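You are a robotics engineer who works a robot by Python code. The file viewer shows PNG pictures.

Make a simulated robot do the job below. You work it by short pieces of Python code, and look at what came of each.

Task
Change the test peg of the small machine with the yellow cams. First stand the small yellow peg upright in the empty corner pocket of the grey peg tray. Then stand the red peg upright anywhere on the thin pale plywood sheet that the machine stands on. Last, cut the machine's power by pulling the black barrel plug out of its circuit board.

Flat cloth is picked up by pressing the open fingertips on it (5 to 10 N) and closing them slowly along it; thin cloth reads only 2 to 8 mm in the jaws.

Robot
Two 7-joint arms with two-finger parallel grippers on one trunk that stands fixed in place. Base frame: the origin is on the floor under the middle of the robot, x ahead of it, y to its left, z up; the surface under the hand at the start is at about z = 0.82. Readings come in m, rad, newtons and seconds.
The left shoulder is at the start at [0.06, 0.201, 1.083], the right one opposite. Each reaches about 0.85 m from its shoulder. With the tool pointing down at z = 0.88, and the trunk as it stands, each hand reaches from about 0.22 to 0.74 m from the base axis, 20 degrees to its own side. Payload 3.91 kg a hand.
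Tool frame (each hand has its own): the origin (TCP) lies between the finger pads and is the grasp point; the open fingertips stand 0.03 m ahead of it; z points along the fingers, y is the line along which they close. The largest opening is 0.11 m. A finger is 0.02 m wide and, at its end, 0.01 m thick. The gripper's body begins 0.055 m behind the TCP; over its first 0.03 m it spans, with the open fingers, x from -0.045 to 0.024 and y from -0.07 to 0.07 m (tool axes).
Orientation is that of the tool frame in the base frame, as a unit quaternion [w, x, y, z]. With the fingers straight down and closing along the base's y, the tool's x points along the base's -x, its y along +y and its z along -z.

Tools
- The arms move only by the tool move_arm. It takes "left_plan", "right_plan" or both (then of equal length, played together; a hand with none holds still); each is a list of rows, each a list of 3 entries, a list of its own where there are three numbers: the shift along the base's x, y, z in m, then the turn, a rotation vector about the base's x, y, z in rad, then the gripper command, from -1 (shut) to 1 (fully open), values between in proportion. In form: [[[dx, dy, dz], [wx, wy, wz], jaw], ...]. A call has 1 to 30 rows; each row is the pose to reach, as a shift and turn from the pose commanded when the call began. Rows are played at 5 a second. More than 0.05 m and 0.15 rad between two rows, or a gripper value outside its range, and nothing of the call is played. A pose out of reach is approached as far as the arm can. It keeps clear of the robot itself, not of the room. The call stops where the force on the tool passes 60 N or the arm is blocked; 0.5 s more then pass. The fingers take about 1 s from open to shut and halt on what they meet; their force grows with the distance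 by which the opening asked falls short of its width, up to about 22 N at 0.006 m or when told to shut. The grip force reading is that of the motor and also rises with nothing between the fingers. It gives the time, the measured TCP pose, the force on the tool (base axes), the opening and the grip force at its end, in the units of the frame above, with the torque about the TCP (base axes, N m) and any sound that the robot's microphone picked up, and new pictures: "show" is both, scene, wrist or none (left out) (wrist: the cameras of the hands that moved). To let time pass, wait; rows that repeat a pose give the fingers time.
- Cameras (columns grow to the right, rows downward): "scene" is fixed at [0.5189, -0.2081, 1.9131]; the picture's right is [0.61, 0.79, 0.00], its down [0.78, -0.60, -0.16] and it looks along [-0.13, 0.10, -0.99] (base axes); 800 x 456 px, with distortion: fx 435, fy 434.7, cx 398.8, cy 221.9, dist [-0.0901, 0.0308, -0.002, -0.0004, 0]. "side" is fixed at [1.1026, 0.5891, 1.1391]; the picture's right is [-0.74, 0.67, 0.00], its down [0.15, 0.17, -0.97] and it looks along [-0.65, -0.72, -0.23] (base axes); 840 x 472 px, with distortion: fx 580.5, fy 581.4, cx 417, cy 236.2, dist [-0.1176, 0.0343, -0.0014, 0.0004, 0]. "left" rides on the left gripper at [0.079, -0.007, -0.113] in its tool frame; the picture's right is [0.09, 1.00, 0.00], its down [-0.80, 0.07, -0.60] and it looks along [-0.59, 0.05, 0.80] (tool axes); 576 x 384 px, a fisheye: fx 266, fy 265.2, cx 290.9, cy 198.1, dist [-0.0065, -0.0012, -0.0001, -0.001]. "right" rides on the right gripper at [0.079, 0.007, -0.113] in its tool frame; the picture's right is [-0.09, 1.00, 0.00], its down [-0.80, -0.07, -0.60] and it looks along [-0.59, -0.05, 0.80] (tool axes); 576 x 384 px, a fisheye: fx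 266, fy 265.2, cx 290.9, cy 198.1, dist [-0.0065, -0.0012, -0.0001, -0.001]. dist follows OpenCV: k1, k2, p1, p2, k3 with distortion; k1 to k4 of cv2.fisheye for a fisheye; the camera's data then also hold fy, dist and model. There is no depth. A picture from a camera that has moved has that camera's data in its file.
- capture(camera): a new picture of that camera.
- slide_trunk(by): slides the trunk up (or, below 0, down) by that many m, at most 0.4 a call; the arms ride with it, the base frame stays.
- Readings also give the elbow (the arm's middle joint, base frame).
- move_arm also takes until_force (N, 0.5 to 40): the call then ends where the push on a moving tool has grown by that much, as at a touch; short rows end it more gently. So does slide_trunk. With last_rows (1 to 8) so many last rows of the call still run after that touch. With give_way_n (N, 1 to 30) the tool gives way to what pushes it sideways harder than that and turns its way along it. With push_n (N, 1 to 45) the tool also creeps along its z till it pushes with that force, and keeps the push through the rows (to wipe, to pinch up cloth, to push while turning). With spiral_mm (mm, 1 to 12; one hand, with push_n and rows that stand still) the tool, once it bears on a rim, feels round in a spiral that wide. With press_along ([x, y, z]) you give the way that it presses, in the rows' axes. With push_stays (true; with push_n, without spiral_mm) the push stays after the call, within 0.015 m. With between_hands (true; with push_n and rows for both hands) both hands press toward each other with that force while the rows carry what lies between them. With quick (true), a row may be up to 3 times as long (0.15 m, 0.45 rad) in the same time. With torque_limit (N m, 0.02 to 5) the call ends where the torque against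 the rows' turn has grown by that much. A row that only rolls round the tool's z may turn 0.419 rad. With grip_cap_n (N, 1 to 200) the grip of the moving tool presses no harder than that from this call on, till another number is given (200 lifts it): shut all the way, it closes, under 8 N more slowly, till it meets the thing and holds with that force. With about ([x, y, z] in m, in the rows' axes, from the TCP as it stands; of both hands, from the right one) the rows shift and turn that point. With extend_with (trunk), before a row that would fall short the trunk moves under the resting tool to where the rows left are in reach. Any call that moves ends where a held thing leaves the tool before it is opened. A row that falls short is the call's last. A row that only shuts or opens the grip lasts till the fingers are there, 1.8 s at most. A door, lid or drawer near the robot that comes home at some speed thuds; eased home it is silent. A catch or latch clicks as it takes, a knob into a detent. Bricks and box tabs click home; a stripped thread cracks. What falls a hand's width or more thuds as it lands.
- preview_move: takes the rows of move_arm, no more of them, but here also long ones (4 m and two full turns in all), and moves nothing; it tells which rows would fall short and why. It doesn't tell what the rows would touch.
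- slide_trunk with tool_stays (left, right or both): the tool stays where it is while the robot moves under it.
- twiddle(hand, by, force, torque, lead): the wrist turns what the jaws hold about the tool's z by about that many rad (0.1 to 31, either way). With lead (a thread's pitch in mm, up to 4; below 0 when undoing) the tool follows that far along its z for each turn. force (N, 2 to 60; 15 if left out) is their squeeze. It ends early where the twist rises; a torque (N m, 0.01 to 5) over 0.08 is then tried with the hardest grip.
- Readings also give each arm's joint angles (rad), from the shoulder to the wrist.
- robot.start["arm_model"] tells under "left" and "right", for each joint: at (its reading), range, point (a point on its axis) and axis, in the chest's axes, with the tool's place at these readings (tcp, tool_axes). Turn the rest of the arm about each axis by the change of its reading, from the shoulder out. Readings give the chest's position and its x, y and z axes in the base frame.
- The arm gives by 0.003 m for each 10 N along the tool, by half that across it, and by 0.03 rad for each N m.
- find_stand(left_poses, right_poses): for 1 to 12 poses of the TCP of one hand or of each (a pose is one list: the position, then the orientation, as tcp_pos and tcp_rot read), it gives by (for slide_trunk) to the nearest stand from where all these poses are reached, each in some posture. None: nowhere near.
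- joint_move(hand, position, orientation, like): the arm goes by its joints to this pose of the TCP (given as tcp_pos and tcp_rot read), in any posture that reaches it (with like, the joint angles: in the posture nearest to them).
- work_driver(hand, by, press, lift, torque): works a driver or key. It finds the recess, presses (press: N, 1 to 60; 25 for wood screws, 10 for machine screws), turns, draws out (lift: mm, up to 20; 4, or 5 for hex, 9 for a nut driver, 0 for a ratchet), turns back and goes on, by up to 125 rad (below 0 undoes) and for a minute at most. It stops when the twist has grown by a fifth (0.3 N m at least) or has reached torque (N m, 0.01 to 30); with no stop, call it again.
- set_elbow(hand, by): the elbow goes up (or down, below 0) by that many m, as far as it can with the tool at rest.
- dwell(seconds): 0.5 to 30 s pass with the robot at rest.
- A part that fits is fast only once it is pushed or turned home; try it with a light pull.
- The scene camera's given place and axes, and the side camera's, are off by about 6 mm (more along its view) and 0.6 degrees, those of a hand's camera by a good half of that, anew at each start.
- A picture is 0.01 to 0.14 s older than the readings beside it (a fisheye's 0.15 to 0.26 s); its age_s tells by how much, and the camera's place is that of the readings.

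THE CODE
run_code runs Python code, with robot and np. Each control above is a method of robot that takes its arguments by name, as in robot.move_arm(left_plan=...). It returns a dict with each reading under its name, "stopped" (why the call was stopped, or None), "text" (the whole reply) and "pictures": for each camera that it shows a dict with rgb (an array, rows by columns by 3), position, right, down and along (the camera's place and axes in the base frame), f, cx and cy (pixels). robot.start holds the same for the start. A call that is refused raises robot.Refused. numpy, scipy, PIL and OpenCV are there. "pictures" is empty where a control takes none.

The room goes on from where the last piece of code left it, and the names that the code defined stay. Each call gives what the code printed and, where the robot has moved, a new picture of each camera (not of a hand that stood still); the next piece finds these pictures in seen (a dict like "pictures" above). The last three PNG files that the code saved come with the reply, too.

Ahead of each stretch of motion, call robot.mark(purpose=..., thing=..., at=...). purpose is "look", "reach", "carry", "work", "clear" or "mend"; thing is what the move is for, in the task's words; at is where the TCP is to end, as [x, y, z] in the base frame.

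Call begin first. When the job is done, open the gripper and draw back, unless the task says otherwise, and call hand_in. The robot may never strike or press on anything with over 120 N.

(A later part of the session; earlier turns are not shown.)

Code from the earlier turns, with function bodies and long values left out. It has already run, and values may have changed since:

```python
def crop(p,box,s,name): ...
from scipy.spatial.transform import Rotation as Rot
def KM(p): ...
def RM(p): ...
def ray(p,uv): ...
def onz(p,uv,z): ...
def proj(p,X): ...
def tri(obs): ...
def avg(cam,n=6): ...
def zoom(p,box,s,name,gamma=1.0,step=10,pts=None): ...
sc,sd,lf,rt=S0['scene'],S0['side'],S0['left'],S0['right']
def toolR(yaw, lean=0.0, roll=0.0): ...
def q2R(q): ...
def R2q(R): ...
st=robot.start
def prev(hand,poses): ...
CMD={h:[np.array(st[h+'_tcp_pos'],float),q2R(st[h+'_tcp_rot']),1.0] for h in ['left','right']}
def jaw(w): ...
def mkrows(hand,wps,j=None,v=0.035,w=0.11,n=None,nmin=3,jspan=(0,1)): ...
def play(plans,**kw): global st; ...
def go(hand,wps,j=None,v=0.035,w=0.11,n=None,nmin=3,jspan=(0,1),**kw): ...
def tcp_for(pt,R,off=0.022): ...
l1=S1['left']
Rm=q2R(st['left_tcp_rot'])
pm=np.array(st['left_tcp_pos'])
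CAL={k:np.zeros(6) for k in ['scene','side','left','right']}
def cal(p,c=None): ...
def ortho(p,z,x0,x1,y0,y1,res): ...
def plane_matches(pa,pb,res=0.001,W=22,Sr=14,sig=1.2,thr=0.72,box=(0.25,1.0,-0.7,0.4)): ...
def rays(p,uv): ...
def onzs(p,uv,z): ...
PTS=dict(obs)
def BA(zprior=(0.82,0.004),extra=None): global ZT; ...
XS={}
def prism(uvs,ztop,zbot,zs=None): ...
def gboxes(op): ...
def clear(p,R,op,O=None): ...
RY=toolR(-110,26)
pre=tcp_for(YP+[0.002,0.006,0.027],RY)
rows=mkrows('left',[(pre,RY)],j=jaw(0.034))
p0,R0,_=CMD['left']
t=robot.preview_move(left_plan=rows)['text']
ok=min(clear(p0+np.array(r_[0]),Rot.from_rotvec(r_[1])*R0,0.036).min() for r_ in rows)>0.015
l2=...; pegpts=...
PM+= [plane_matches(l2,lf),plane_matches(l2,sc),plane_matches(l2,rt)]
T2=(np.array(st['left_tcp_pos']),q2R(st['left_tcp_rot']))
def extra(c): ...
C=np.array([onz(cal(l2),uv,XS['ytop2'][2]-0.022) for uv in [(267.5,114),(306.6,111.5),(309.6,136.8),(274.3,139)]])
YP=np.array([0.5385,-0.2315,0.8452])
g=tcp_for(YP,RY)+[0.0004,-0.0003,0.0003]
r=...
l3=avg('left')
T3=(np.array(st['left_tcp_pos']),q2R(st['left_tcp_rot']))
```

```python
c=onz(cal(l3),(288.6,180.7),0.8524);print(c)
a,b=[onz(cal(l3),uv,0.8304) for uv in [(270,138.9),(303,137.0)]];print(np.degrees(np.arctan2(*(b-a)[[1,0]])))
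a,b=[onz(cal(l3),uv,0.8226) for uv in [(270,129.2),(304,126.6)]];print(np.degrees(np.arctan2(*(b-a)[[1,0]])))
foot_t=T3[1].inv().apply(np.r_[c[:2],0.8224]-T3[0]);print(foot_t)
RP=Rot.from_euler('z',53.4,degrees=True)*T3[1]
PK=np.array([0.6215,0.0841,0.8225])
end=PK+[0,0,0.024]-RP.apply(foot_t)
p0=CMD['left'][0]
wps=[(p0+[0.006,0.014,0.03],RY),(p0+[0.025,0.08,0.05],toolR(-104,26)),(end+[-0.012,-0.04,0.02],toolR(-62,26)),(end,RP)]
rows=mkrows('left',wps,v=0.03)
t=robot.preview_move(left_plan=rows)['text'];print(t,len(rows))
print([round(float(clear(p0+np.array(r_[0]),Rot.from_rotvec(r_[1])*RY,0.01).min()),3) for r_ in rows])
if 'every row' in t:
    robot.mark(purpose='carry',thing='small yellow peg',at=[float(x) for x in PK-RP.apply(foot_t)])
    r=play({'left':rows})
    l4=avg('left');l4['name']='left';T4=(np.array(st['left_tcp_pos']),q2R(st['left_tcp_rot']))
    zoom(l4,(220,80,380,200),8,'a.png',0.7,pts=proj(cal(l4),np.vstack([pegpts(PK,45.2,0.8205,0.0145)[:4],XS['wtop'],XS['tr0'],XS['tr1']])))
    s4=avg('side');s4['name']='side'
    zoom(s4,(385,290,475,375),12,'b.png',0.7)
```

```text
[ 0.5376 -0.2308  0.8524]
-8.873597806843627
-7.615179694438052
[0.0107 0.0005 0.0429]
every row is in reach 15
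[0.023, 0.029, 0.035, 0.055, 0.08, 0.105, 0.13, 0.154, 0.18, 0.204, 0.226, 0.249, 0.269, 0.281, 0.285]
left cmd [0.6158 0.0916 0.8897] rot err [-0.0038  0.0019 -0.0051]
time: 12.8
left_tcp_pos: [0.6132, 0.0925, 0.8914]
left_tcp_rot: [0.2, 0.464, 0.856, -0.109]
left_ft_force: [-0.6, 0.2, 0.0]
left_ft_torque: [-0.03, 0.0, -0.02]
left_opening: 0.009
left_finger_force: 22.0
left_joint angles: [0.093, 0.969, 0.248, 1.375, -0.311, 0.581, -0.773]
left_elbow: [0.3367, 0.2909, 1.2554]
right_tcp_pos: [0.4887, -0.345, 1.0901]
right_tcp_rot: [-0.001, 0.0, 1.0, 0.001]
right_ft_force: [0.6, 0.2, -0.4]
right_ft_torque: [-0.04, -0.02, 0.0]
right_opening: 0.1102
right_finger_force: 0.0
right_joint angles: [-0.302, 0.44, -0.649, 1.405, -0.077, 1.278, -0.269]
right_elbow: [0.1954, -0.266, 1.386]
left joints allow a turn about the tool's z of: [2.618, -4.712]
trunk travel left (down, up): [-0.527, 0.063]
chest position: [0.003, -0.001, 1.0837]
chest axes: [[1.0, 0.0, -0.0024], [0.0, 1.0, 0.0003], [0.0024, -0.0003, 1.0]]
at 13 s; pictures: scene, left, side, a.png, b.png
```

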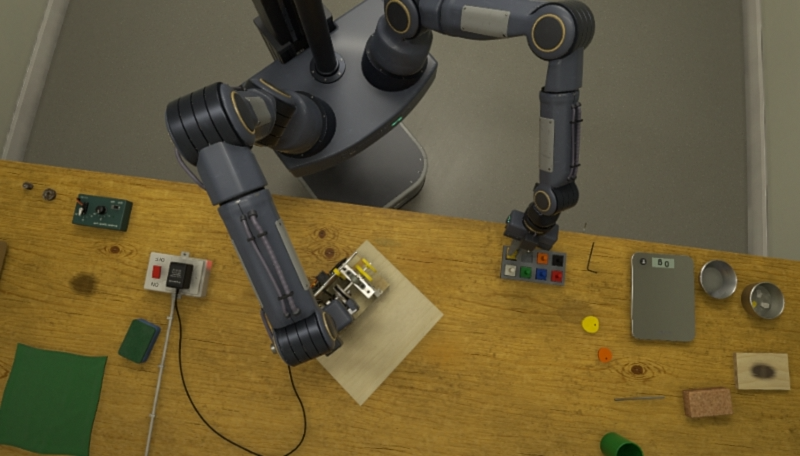

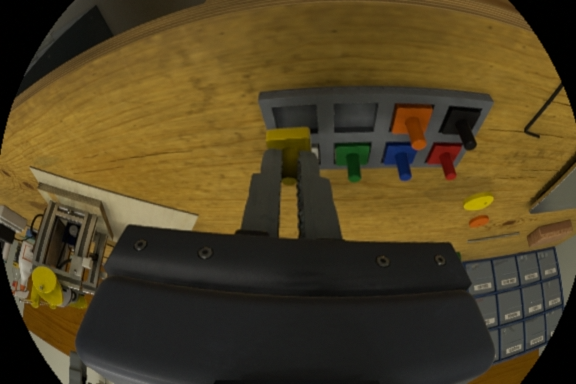

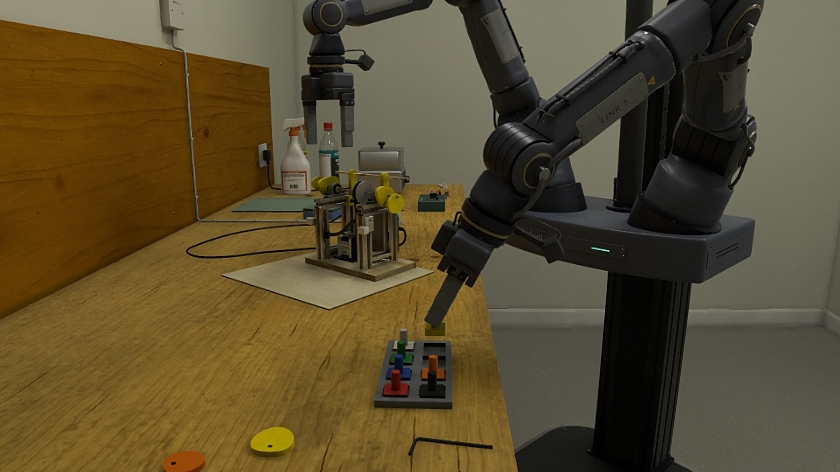

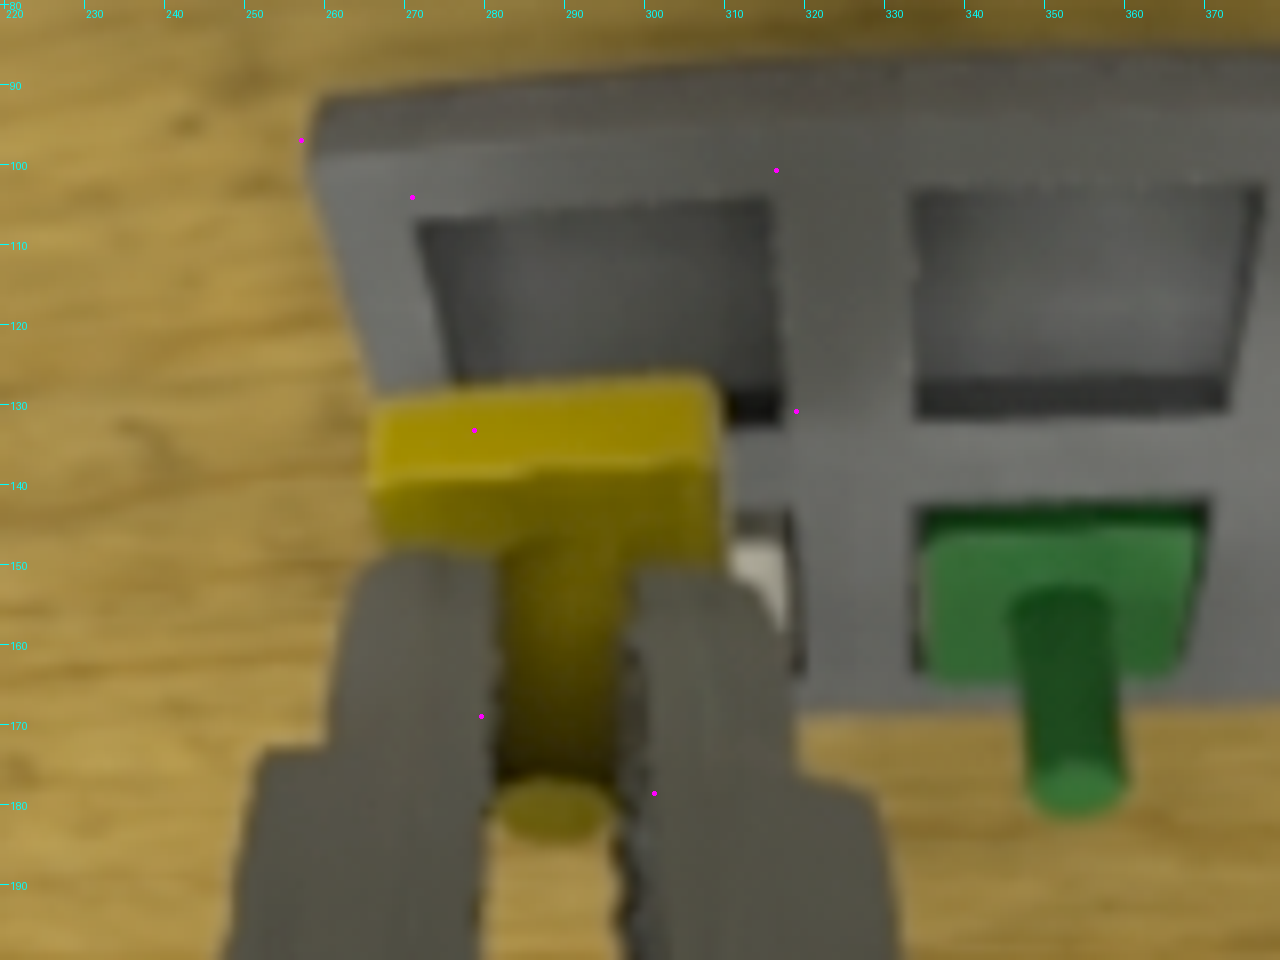

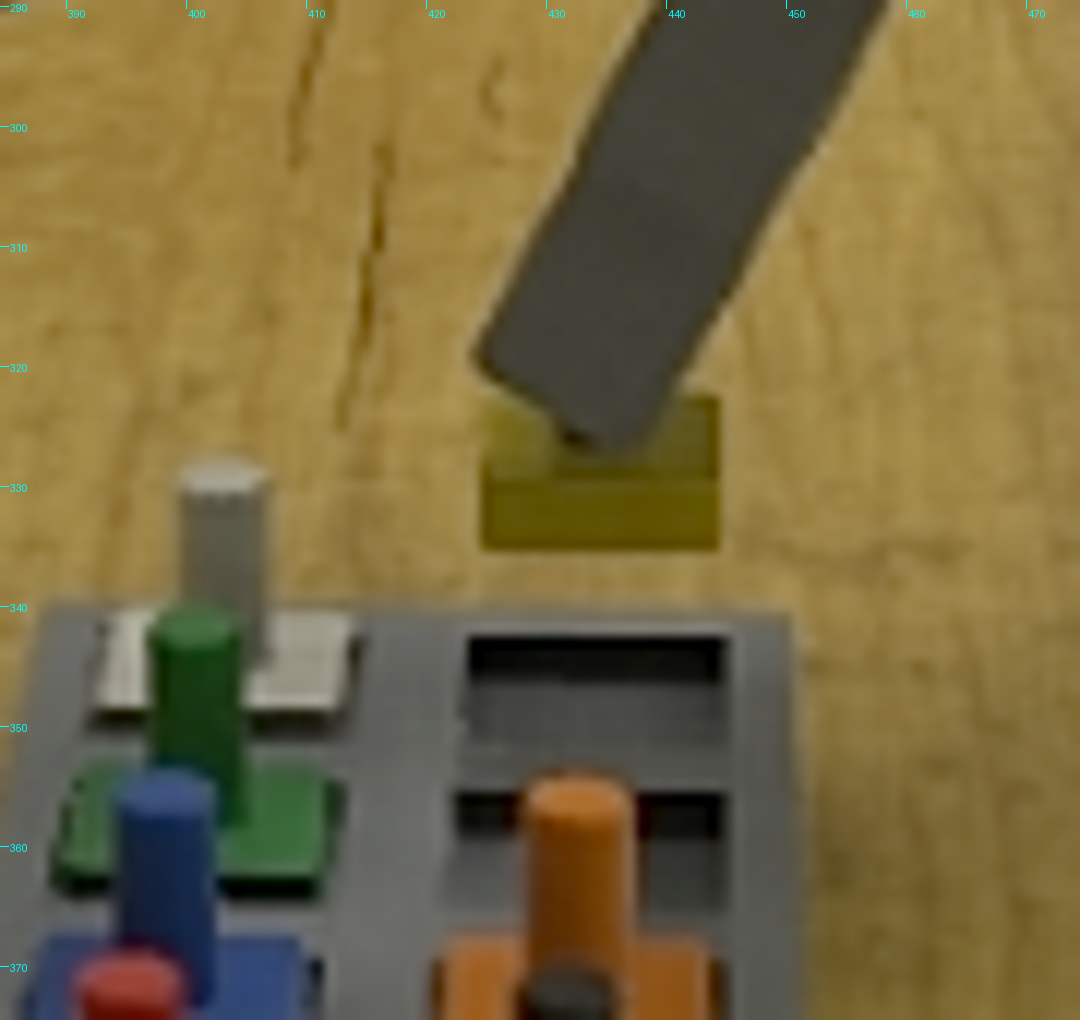

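```python
c4=cal(l4);cs=cal(s4)
e1=np.array([np.cos(np.radians(45.2)),np.sin(np.radians(45.2)),0]);e2=np.array([e1[1],-e1[0],0])
foot=T4[0]+T4[1].apply(foot_t);print('foot',foot,foot@e1,foot@e2)
for z in(0.8275,0.8285,0.8295,0.8305):
    Q=np.array([onz(c4,uv,z) for uv in [(271.3,107),(316,104),(317.6,132.8),(333.5,103.2),(377.6,102.4),(372.8,131),(334,132.2)]])
    print(z,Q@e1,Q@e2,'centre',((Q[0]+Q[2])/2)@e1,((Q[0]+Q[2])/2)@e2,np.degrees(np.arctan2(*(Q[4]-Q[0])[[1,0]])))
a,b=[onz(c4,uv,foot[2]) for uv in [(270,128.8),(304,126.2)]];print(np.degrees(np.arctan2(*(b-a)[[1,0]])))
a,b=[onz(c4,uv,foot[2]+0.008) for uv in [(265.3,139.6),(309.3,136.8)]];print(np.degrees(np.arctan2(*(b-a)[[1,0]])),a@e1,b@e1,a@e2,b@e2)
def onplane(p,uv,n,d):
    r_=ray(p,uv);o=p['position'];return o+r_*(d-o@n)/(r_@n)
for uv in[(424.6,335.2),(444.4,335.2)]: X=onplane(cs,uv,e1,foot@e1+0.013);print('side peg',X@e2,X[2])
for uv in[(423.5,342.4),(445.3,342.4)]: X=onplane(cs,uv,e1,PK@e1-0.0145);print('side pocket',X@e2,X[2])
```

```text
foot [0.6187 0.0848 0.8482] 0.4961897497867684 0.3792578310974688
0.8275 [0.4825 0.5115 0.5109 0.5228 0.5515 0.5512 0.5228] [0.3706 0.3709 0.3994 0.3709 0.3709 0.3992 0.3995] centre 0.49669801159975685 0.38497516543338656 44.930166069630275
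0.8285 [0.4828 0.5116 0.5109 0.5227 0.5512 0.5509 0.5227] [0.3697 0.3699 0.3982 0.37   0.37   0.3981 0.3983] centre 0.49684537860354777 0.3839527478584423 44.93016606963023
0.8295 [0.483  0.5116 0.511  0.5226 0.5509 0.5506 0.5226] [0.3688 0.369  0.3971 0.369  0.3691 0.397  0.3972] centre 0.4969927456073388 0.38293033028349815 44.93016606963026
0.8305 [0.4833 0.5116 0.511  0.5226 0.5507 0.5504 0.5226] [0.3679 0.3681 0.396  0.3681 0.3682 0.3958 0.3961] centre 0.4971401126111298 0.38190791270855395 44.93016606963029
45.75455163431045
45.115361238466356 0.4813563129134899 0.507025331900345 0.36985757807852615 0.369895497024313
side peg 0.39344436331775723 0.8497949293441496
side peg 0.36848791853685825 0.8501325475803471
side pocket 0.39578222428128795 0.8286391543988526
side pocket 0.36715125471065263 0.8290431003461507
at 13 s; pictures: none, as the robot has not moved
```

```python
r_=robot.capture(camera='left');print(r_['text'],r_.keys())
for p,T in[(lf,(np.array(robot.start['left_tcp_pos']),q2R(robot.start['left_tcp_rot']))),(l1,(pm,Rm)),(l2,T2),(l3,T3),(l4,T4)]:
    print(T[1].inv().apply(p['position']-T[0]),T[1].inv().apply(p['along']),T[1].inv().apply(p['right']))
c3=cal(l3)
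a,b=[onz(c3,uv,0.8304) for uv in [(265.3,139.6),(309.3,136.8)]];print(a,b,T3[1].inv().apply((a+b)/2-T3[0]))
print(proj(c4,pegpts(foot,45.2,foot[2],0.01275)))
print((T4[1]*T3[1].inv()).as_rotvec(degrees=True))
```

```text
taken dict_keys(['stopped', 'text', 'taken', 'pictures'])
[ 0.0784 -0.0065 -0.1123] [-0.5934  0.0521  0.8032] [ 0.0858  0.9964 -0.0012]
[ 0.0793 -0.0057 -0.1141] [-0.5915  0.0542  0.8046] [ 0.0897  0.996  -0.0011]
[ 0.0788 -0.0055 -0.1138] [-0.5938  0.0515  0.8031] [0.0864 0.9962 0.    ]
[ 0.0784 -0.0052 -0.1136] [-0.5923  0.0508  0.8041] [0.0857 0.9964 0.    ]
[ 0.0762 -0.0068 -0.1127] [-0.5918  0.0515  0.8044] [ 0.0864  0.9963 -0.0002]
[ 0.5265 -0.2177  0.8304] [ 0.5518 -0.2214  0.8304] [ 0.0171 -0.0019  0.0308]
[[312.2195 132.7569]
 [315.028  158.9928]
 [275.6887 160.9807]
 [267.6071 135.6498]
 [291.4463 178.7002]]
[-0.1519  0.1994 53.1049]
at 13 s; pictures: none, as the robot has not moved
```

```python
MNT={}
for h in['left','right']:
    p=robot.start['pictures'][h];R=q2R(robot.start[h+'_tcp_rot'])
    MNT[h]=(R.inv().apply(p['position']-np.array(robot.start[h+'_tcp_pos'])),R.inv()*Rot.from_matrix(RM(p).T));print(MNT[h][0])
def tpose(p):
    h=p['name'];R=Rot.from_matrix(RM(p).T)*MNT[h][1].inv();return p['position']-R.apply(MNT[h][0]),R
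def snap(c,n=5):
    p=avg(c,n);p['name']=c;return p
print(tpose(l4)[0],tpose(l3)[0],tpose(l2)[0])
r=go('left',[(CMD['left'][0]+0.002*e1+0.0007*e2+[0,0,-0.0155],RP)],n=4)
l5=snap('left');s5=snap('side');print(tpose(l5)[0])
zoom(l5,(240,105,360,185),10,'a.png',0.7)
zoom(s5,(410,315,460,365),20,'b.png',0.7)
```

```text
[ 0.0784 -0.0065 -0.1123]
[ 0.0784  0.0072 -0.1138]
[0.6138 0.0909 0.8925] [ 0.5416 -0.2216  0.8666] [ 0.5455 -0.2166  0.893 ]
left cmd [0.6177 0.0925 0.8742] rot err [-0.0038  0.0019 -0.0051]
time: 13.9
left_tcp_pos: [0.6179, 0.0929, 0.8758]
left_tcp_rot: [0.2, 0.464, 0.856, -0.109]
left_ft_force: [0.6, 0.0, -0.4]
left_ft_torque: [-0.01, 0.0, -0.02]
left_opening: 0.009
left_finger_force: 21.9
left_joint angles: [0.103, 1.007, 0.244, 1.358, -0.316, 0.562, -0.785]
left_elbow: [0.3417, 0.2914, 1.2454]
right_tcp_pos: [0.4888, -0.345, 1.09]
right_tcp_rot: [-0.001, 0.0, 1.0, 0.001]
right_ft_force: [0.8, 0.4, -0.1]
right_ft_torque: [-0.01, -0.02, -0.01]
right_opening: 0.1102
right_finger_force: 0.1
right_joint angles: [-0.302, 0.44, -0.649, 1.405, -0.077, 1.278, -0.267]
right_elbow: [0.1954, -0.266, 1.386]
left joints allow a turn about the tool's z of: [2.618, -4.712]
trunk travel left (down, up): [-0.527, 0.063]
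chest position: [0.0031, -0.001, 1.0837]
chest axes: [[1.0, 0.0, -0.0025], [0.0, 1.0, 0.0002], [0.0025, -0.0002, 1.0]]
[0.618  0.0924 0.8759]
at 14 s; pictures: scene, left, side, a.png, b.png
```

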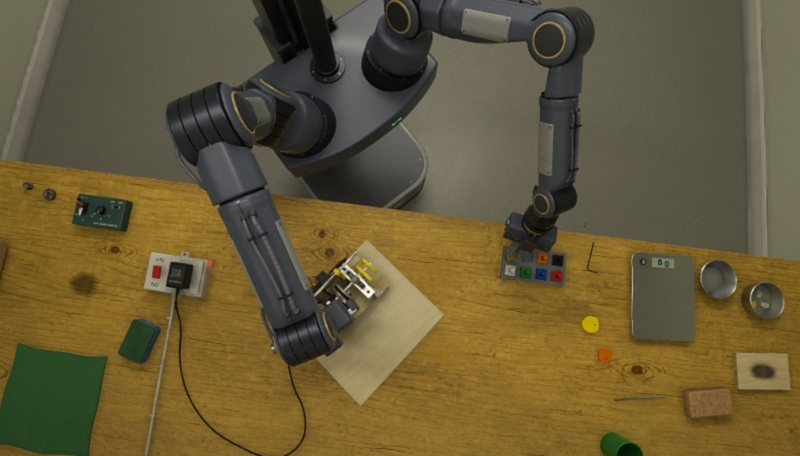

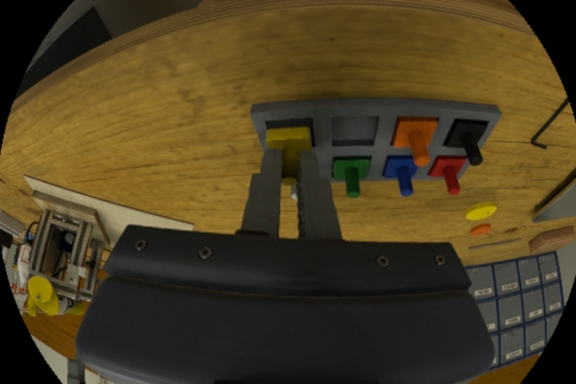

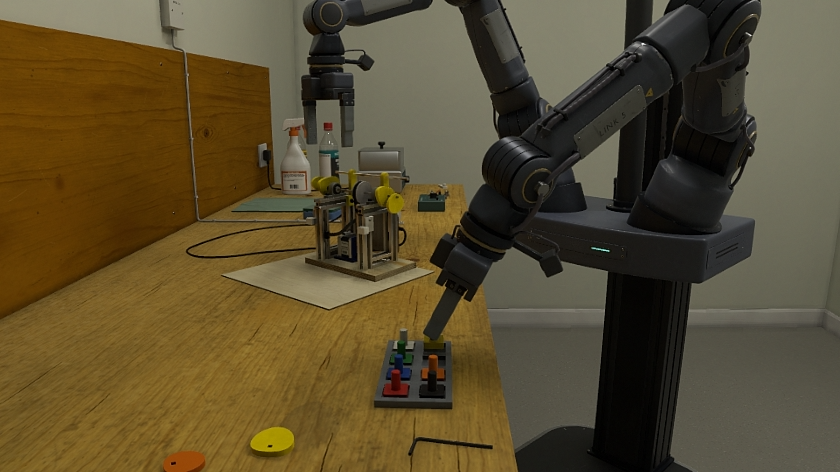

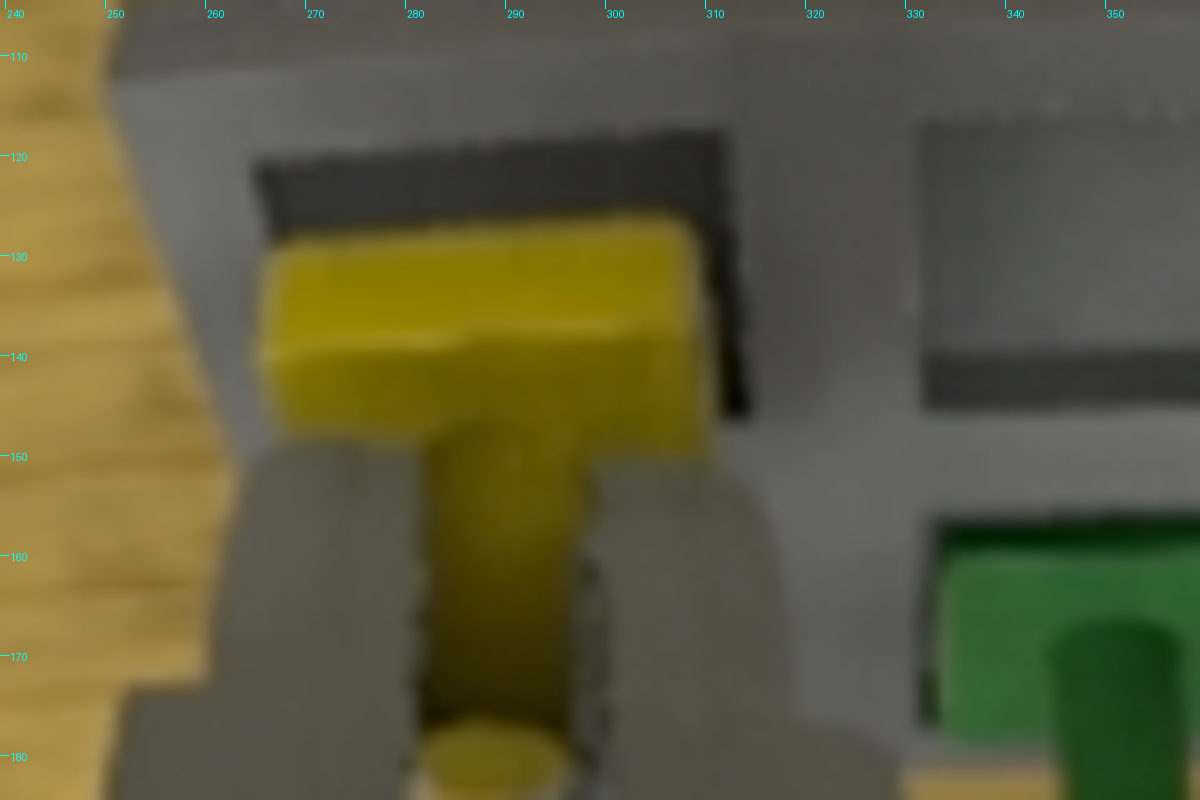

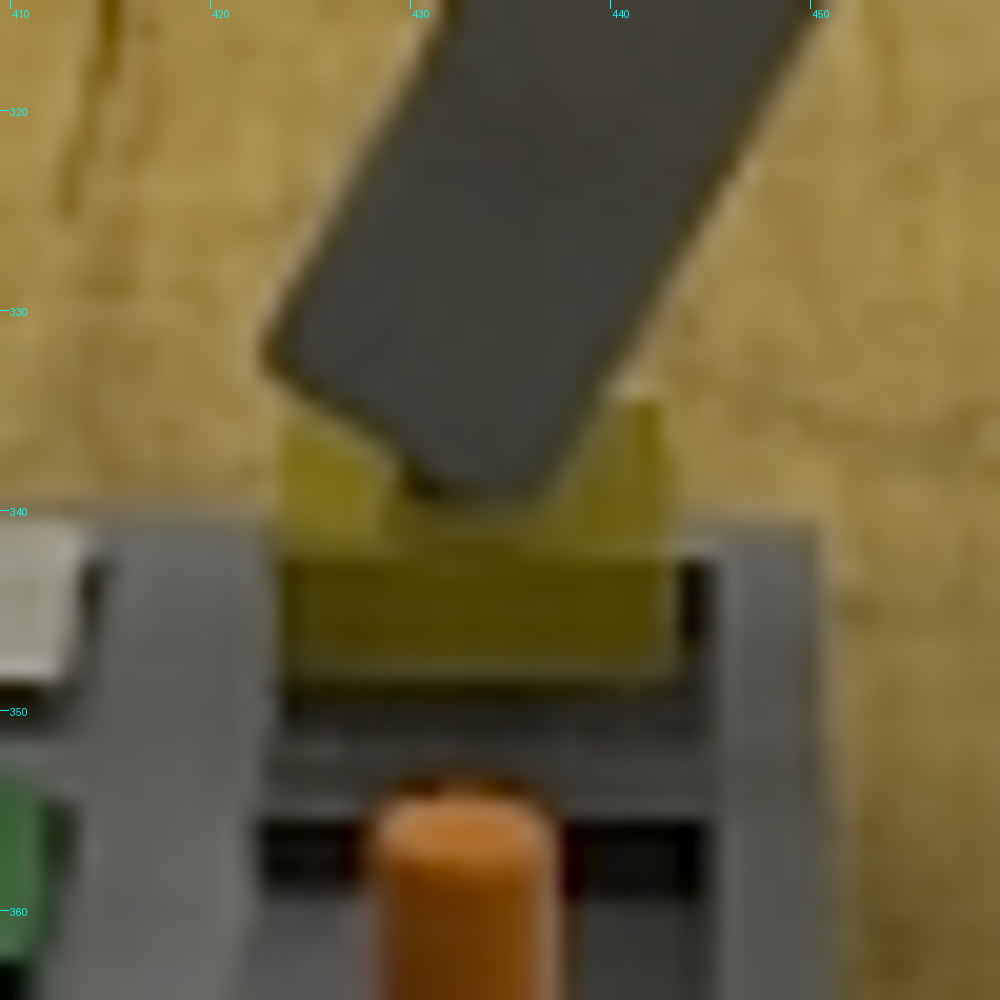

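```python
d=-0.0005*e2
rows=[[[float(d[0]),float(d[1]),-z],[0,0,0],-1.0] for z in (0.003,0.006,0.008,0.0095,0.011,0.0125,0.014)]
r=play({'left':rows},until_force=3)
l6=snap('left');s6=snap('side');print(tpose(l6)[0])
zoom(l6,(240,105,400,195),8,'a.png',0.7)
zoom(s6,(385,315,460,385),14,'b.png',0.7)
```

```text
left cmd [0.6153 0.0922 0.8654] rot err [0. 0. 0.]
time: 15.7
left_tcp_pos: [0.6153, 0.0922, 0.8654]
left_tcp_rot: [0.2, 0.464, 0.856, -0.109]
left_ft_force: [0.2, 0.1, 0.3]
left_ft_torque: [-0.03, 0.0, 0.01]
left_opening: 0.009
left_finger_force: 22.7
left_joint angles: [0.106, 1.023, 0.241, 1.358, -0.318, 0.546, -0.789]
left_elbow: [0.345, 0.2898, 1.2359]
right_tcp_pos: [0.4888, -0.345, 1.09]
right_tcp_rot: [-0.001, 0.0, 1.0, 0.001]
right_ft_force: [0.1, 0.8, 0.0]
right_ft_torque: [0.03, -0.01, -0.01]
right_opening: 0.1102
right_finger_force: 0.1
right_joint angles: [-0.302, 0.44, -0.649, 1.405, -0.077, 1.278, -0.269]
right_elbow: [0.1981, -0.2664, 1.3864]
left joints allow a turn about the tool's z of: [2.618, -4.712]
trunk travel left (down, up): [-0.528, 0.062]
chest position: [0.003, -0.001, 1.0837]
chest axes: [[1.0, 0.0, -0.0024], [0.0, 1.0, 0.0003], [0.0024, -0.0003, 1.0]]
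stopped in row 7 (left hand): the force on the tool changed by as much as was asked; the commanded pose now lies on the row's line, as far along as the tool got
[0.616  0.0924 0.8671]
at 16 s; pictures: scene, left, side, a.png, b.png
```

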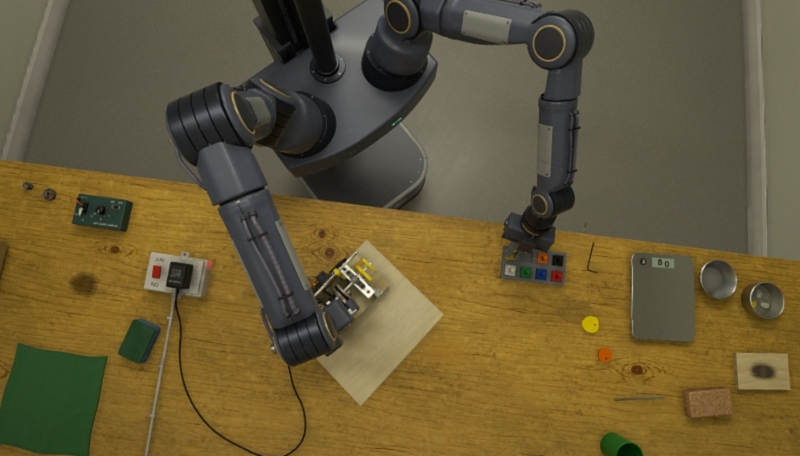

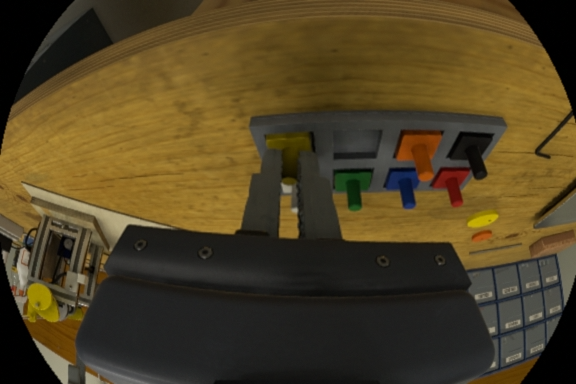

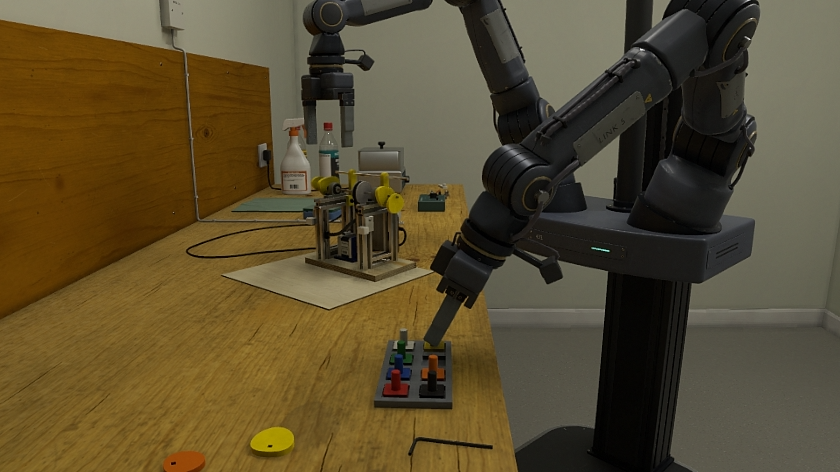

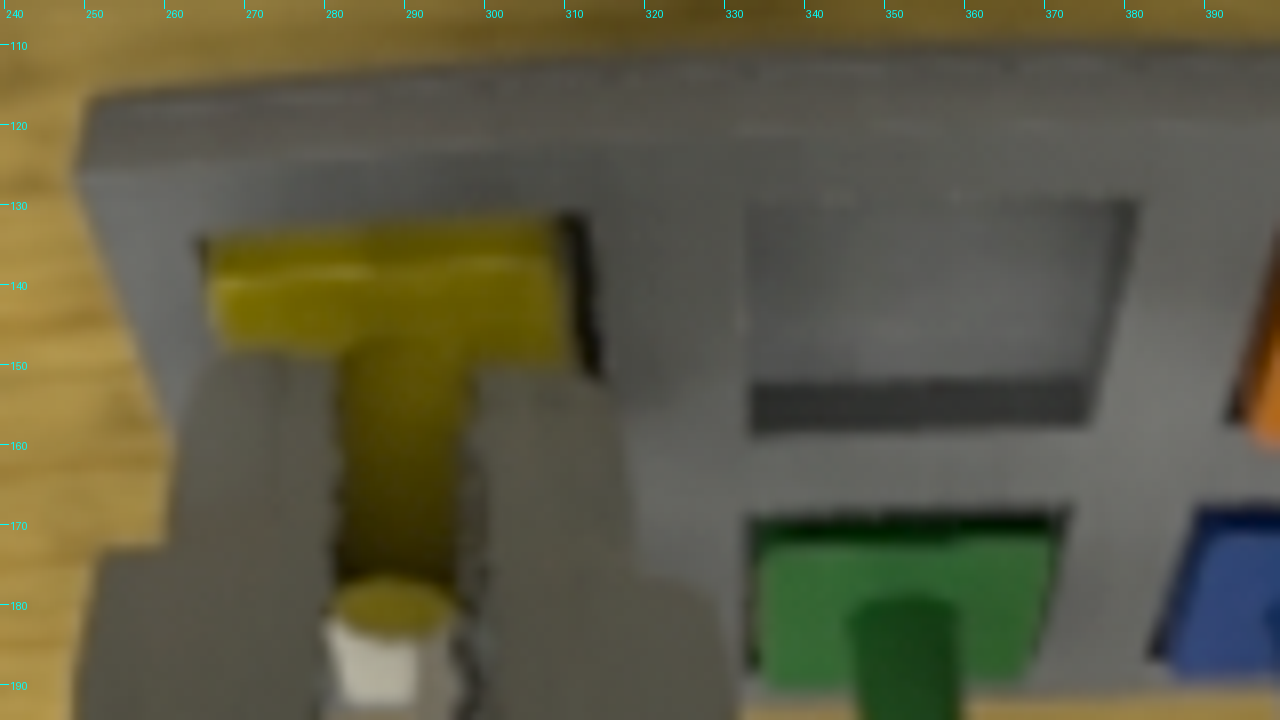

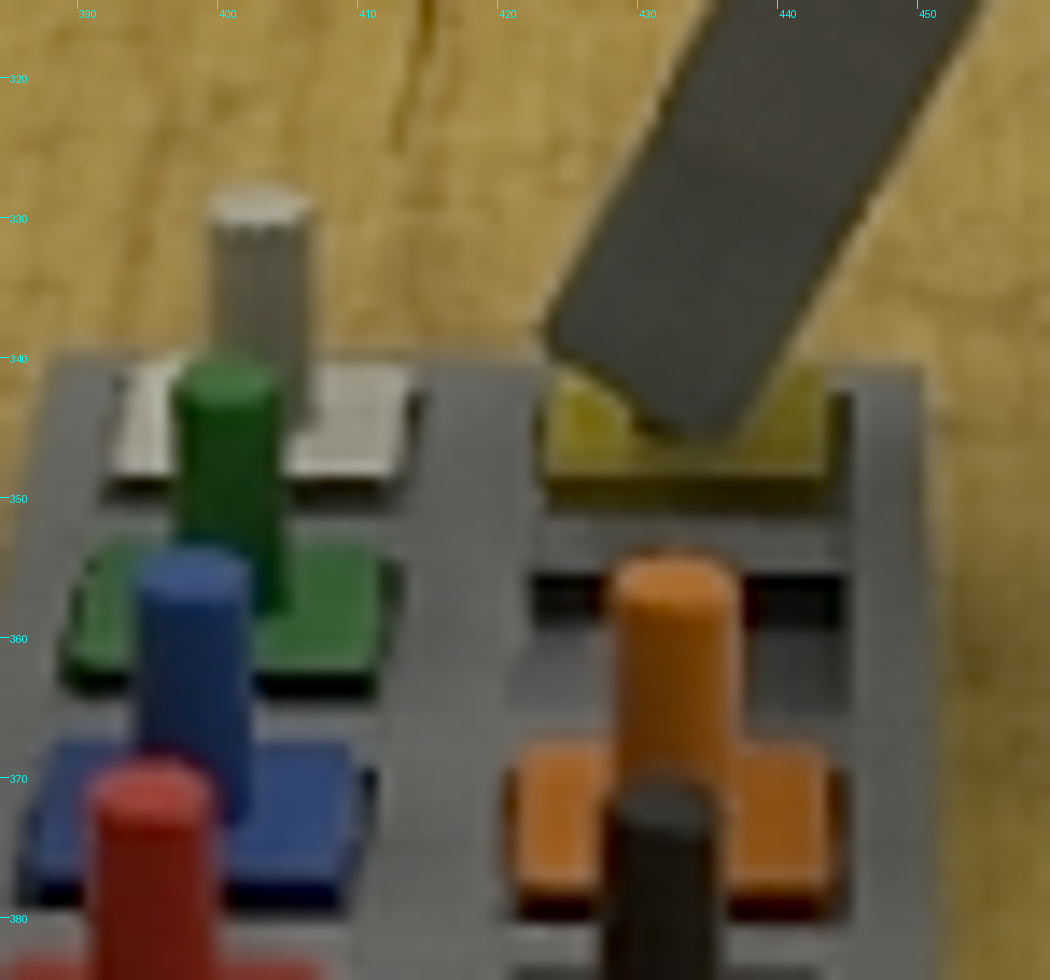

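```python
CMD['left']=[np.array([0.6173,0.0929,0.865]),RP,-1.0]
RR=toolR(-8,14); RPT=np.array([0.7328,0.1397,0.8438])
robot.mark(purpose='clear',thing='small yellow peg',at=[0.615,0.096,0.9])
j=jaw(0.028)
r=play({'left':[[[0,0,0],[0,0,0],j]]})
p0=CMD['left'][0];pre=tcp_for(RPT+[-0.003,0,0.028],RR)
wps=[(p0+[-0.001,0.002,0.022],RP),(p0+[0.012,0.008,0.046],toolR(-52,25)),(pre+[-0.02,-0.008,0.016],toolR(-14,15)),(pre,RR)]
rows=mkrows('left',wps,v=0.025)
t=robot.preview_move(left_plan=rows)['text'];print(t,len(rows))
if 'every row' in t and r['left_opening']>0.024:
    robot.mark(purpose='reach',thing='red peg',at=[float(x) for x in tcp_for(RPT,RR)])
    r=play({'left':rows})
    l7=snap('left');s7=snap('side');print(tpose(l7)[0])
    zoom(l7,(200,40,380,200),7,'a.png',0.7,pts=proj(cal(l7),pegpts(RPT,45.2,0.8224)))
    zoom(s7,(360,310,470,415),10,'b.png',0.7)
```

```text
left cmd [0.6173 0.0929 0.865 ] rot err [-0.0021  0.0009 -0.0047]
time: 16.7
left_tcp_pos: [0.6155, 0.0925, 0.8656]
left_tcp_rot: [0.2, 0.464, 0.856, -0.108]
left_ft_force: [0.5, -0.3, -0.3]
left_mean force: [-0.09, 0.21, 0.21]
left_ft_torque: [0.05, -0.01, -0.02]
left_opening: 0.0281
left_finger_force: 0.1
left_joint angles: [0.108, 1.023, 0.243, 1.356, -0.318, 0.548, -0.789]
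left_elbow: [0.345, 0.2898, 1.2359]
right_tcp_pos: [0.4887, -0.345, 1.0901]
right_tcp_rot: [-0.001, 0.0, 1.0, 0.001]
right_ft_force: [-0.2, -0.7, 0.3]
right_mean force: [-0.14, -0.06, 0.34]
right_ft_torque: [-0.01, -0.01, -0.01]
right_opening: 0.1102
right_finger_force: 0.0
right_joint angles: [-0.302, 0.44, -0.649, 1.405, -0.077, 1.278, -0.269]
right_elbow: [0.1967, -0.2656, 1.3854]
left joints allow a turn about the tool's z of: [2.618, -4.712]
trunk travel left (down, up): [-0.528, 0.062]
chest position: [0.003, -0.001, 1.0837]
chest axes: [[1.0, 0.0, -0.0024], [0.0, 1.0, 0.0003], [0.0024, -0.0003, 1.0]]
every row is in reach 12
left cmd [0.7245 0.1404 0.8931] rot err [ 0.0033 -0.0011 -0.0031]
time: 19.6
left_tcp_pos: [0.724, 0.1393, 0.8933]
left_tcp_rot: [0.122, 0.071, 0.99, -0.007]
left_ft_force: [0.4, 0.2, 0.1]
left_ft_torque: [0.02, 0.04, -0.03]
left_opening: 0.0281
left_finger_force: 0.1
left_joint angles: [-0.136, 1.272, -0.145, 0.663, -0.232, 1.0, 0.026]
left_elbow: [0.3806, 0.1956, 1.1934]
right_tcp_pos: [0.4886, -0.3453, 1.0901]
right_tcp_rot: [-0.001, 0.0, 1.0, 0.001]
right_ft_force: [0.3, -0.2, -0.1]
right_ft_torque: [-0.02, 0.0, -0.01]
right_opening: 0.1102
right_finger_force: 0.0
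right_joint angles: [-0.304, 0.438, -0.649, 1.407, -0.079, 1.278, -0.267]
right_elbow: [0.1967, -0.2656, 1.3854]
left joints allow a turn about the tool's z of: [3.142, -3.142]
trunk travel left (down, up): [-0.528, 0.062]
chest position: [0.0032, -0.0012, 1.0837]
chest axes: [[1.0, 0.0, -0.0026], [0.0, 1.0, 0.0005], [0.0026, -0.0005, 1.0]]
[0.7243 0.1383 0.8943]
at 20 s; pictures: scene, left, side, a.png, b.png
```

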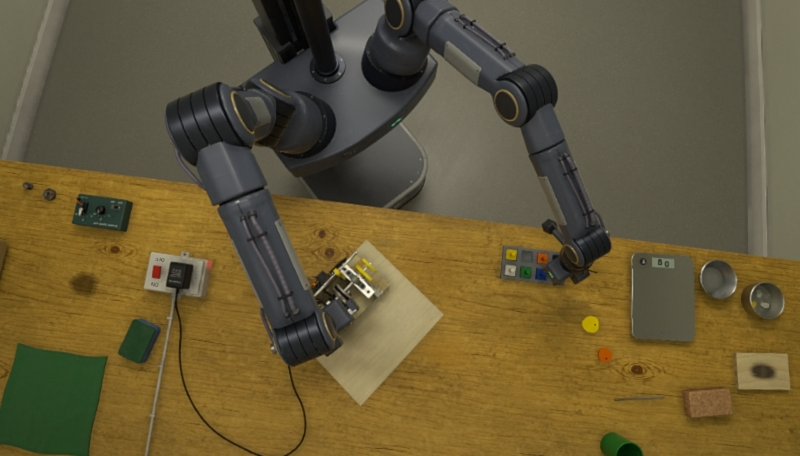

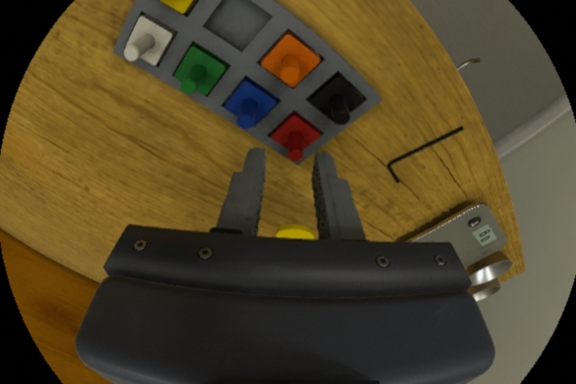

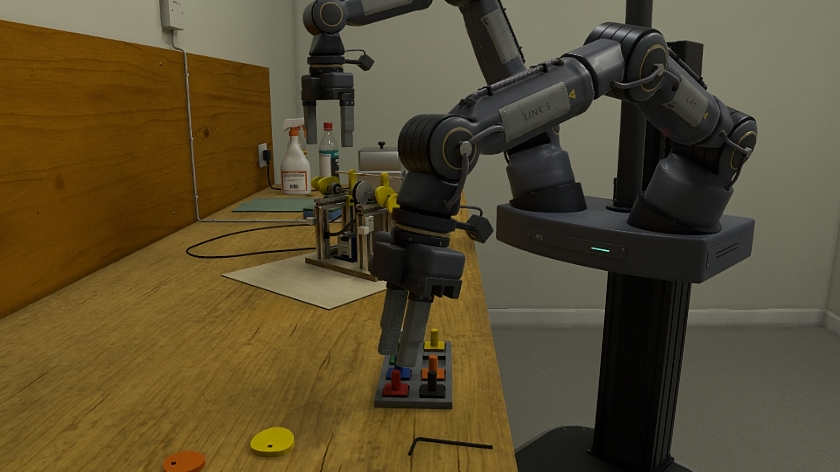

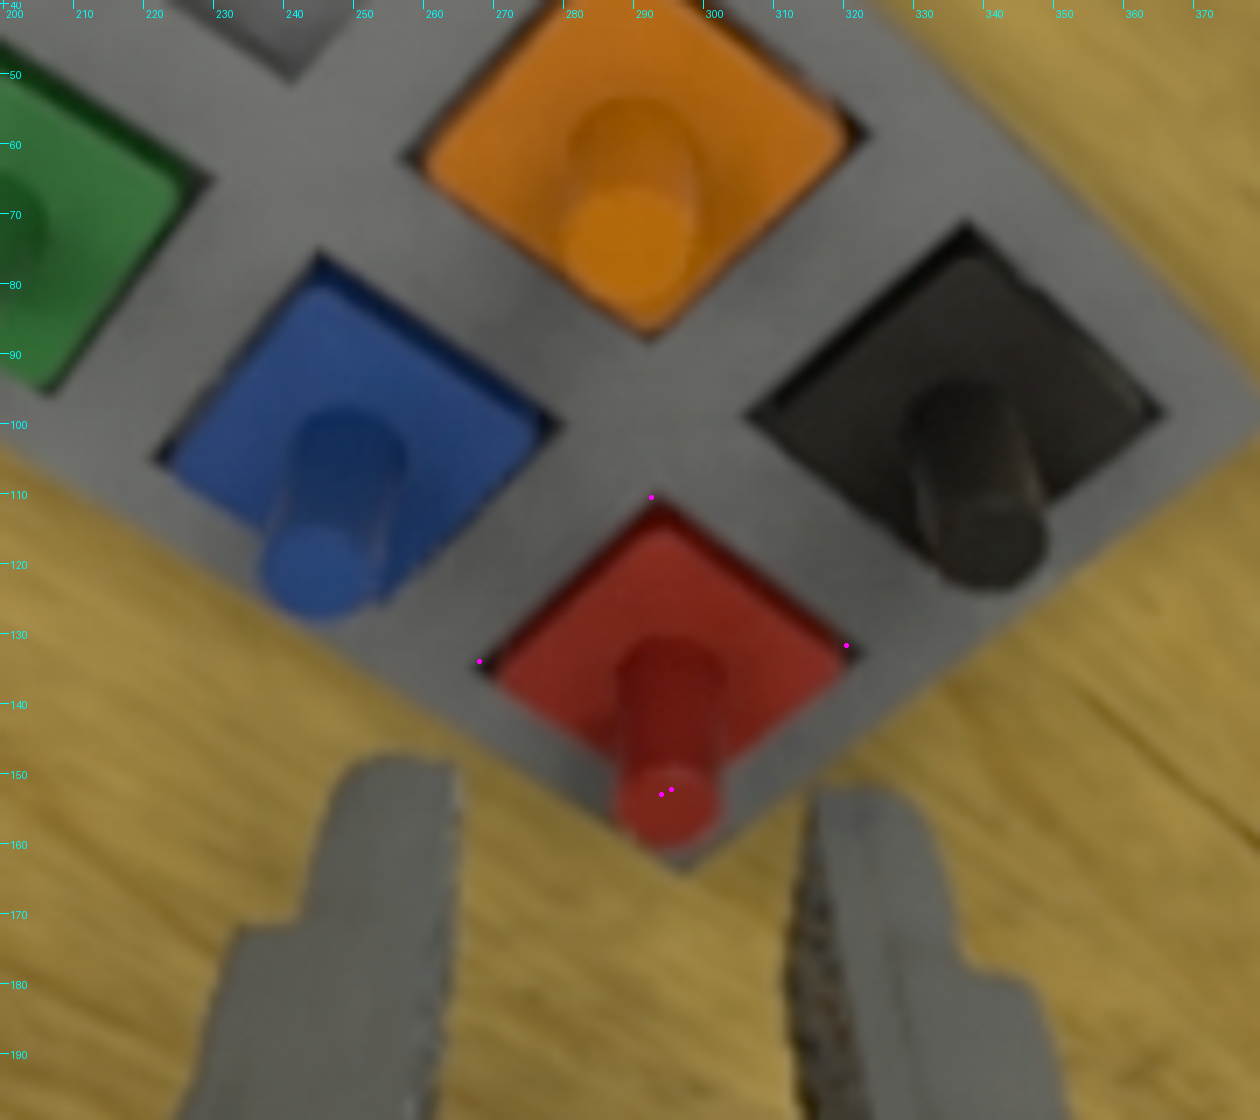

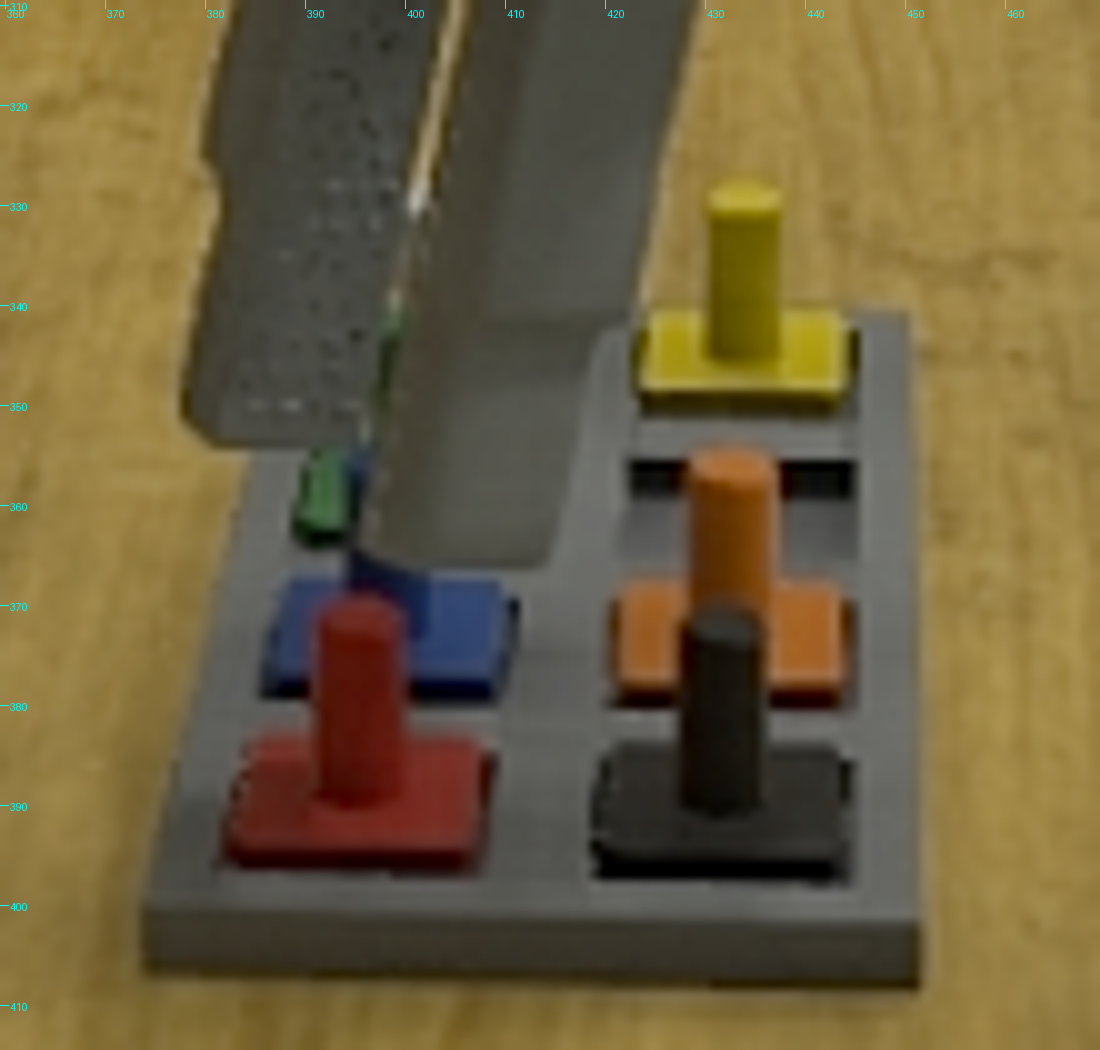

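```python
rtp=onz(cal(l7),(294.9,154.7),0.8524);print(rtp,tri([(cal(l7),(294.9,154.7)),(cal(s7),(395.4,370.6))]))
RPT=np.r_[rtp[:2]-[0.0004,0],0.8435]
g=tcp_for(RPT,RR)+[0.0002,0.0012,0]
r=go('left',[(g,RR)],n=5,until_force=6)
l8=snap('left',2);T=tpose(l8);off=T[1].inv().apply(RPT-T[0]);print('stem in tool',off)
if not r['stopped'] and abs(off[1])<0.0014:
    r=play({'left':[[[0,0,0],[0,0,0],-1.0]]})
l8=snap('left');s8=snap('side')
zoom(l8,(220,90,360,210),8,'a.png',0.7)
zoom(s8,(360,310,470,415),10,'b.png',0.7)
```

```text
[0.7343 0.1402 0.8524] (array([0.7336, 0.1403, 0.853 ]), [0.0001, 0.0001])
left cmd [0.7288 0.1421 0.8648] rot err [ 0.0033 -0.0011 -0.0031]
time: 21.3
left_tcp_pos: [0.7272, 0.1412, 0.8638]
left_tcp_rot: [0.122, 0.071, 0.99, -0.007]
left_ft_force: [0.2, -0.1, 0.5]
left_ft_torque: [-0.02, -0.01, 0.03]
left_opening: 0.0281
left_finger_force: 0.1
left_joint angles: [-0.113, 1.33, -0.145, 0.637, -0.232, 0.965, 0.019]
left_elbow: [0.3853, 0.1972, 1.1718]
right_tcp_pos: [0.4887, -0.3452, 1.09]
right_tcp_rot: [-0.001, 0.0, 1.0, 0.001]
right_ft_force: [0.1, 0.3, 0.6]
right_ft_torque: [0.03, 0.01, 0.02]
right_opening: 0.1102
right_finger_force: 0.1
right_joint angles: [-0.302, 0.438, -0.649, 1.405, -0.079, 1.278, -0.267]
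right_elbow: [0.1967, -0.2656, 1.3854]
left joints allow a turn about the tool's z of: [3.142, -3.142]
trunk travel left (down, up): [-0.528, 0.062]
chest position: [0.0033, -0.0012, 1.0837]
chest axes: [[1.0, 0.0, -0.0027], [0.0, 1.0, 0.0004], [0.0027, -0.0004, 1.0]]
stem in tool [-0.002  -0.0008  0.0222]
left cmd [0.7288 0.1421 0.8648] rot err [ 0.0053 -0.0013 -0.0029]
time: 22.3
left_tcp_pos: [0.7283, 0.1419, 0.8646]
left_tcp_rot: [0.122, 0.071, 0.99, -0.006]
left_ft_force: [-0.1, 0.0, 0.8]
left_mean force: [0.23, 0.04, 0.3]
left_ft_torque: [0.01, 0.01, 0.02]
left_opening: 0.0089
left_finger_force: 22.1
left_joint angles: [-0.112, 1.332, -0.143, 0.628, -0.232, 0.97, 0.017]
left_elbow: [0.3861, 0.1949, 1.1709]
right_tcp_pos: [0.4887, -0.3452, 1.09]
right_tcp_rot: [-0.001, 0.0, 1.0, 0.001]
right_ft_force: [-0.2, -1.0, -0.5]
right_mean force: [0.28, 0.12, 0.24]
right_ft_torque: [0.02, 0.02, 0.0]
right_opening: 0.1102
right_finger_force: 0.0
right_joint angles: [-0.302, 0.44, -0.649, 1.405, -0.077, 1.278, -0.267]
right_elbow: [0.1967, -0.2656, 1.3854]
left joints allow a turn about the tool's z of: [3.142, -3.142]
trunk travel left (down, up): [-0.528, 0.062]
chest position: [0.0033, -0.0012, 1.0837]
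chest axes: [[1.0, 0.0, -0.0026], [0.0, 1.0, 0.0005], [0.0026, -0.0005, 1.0]]
at 22 s; pictures: scene, left, side, a.png, b.png
```

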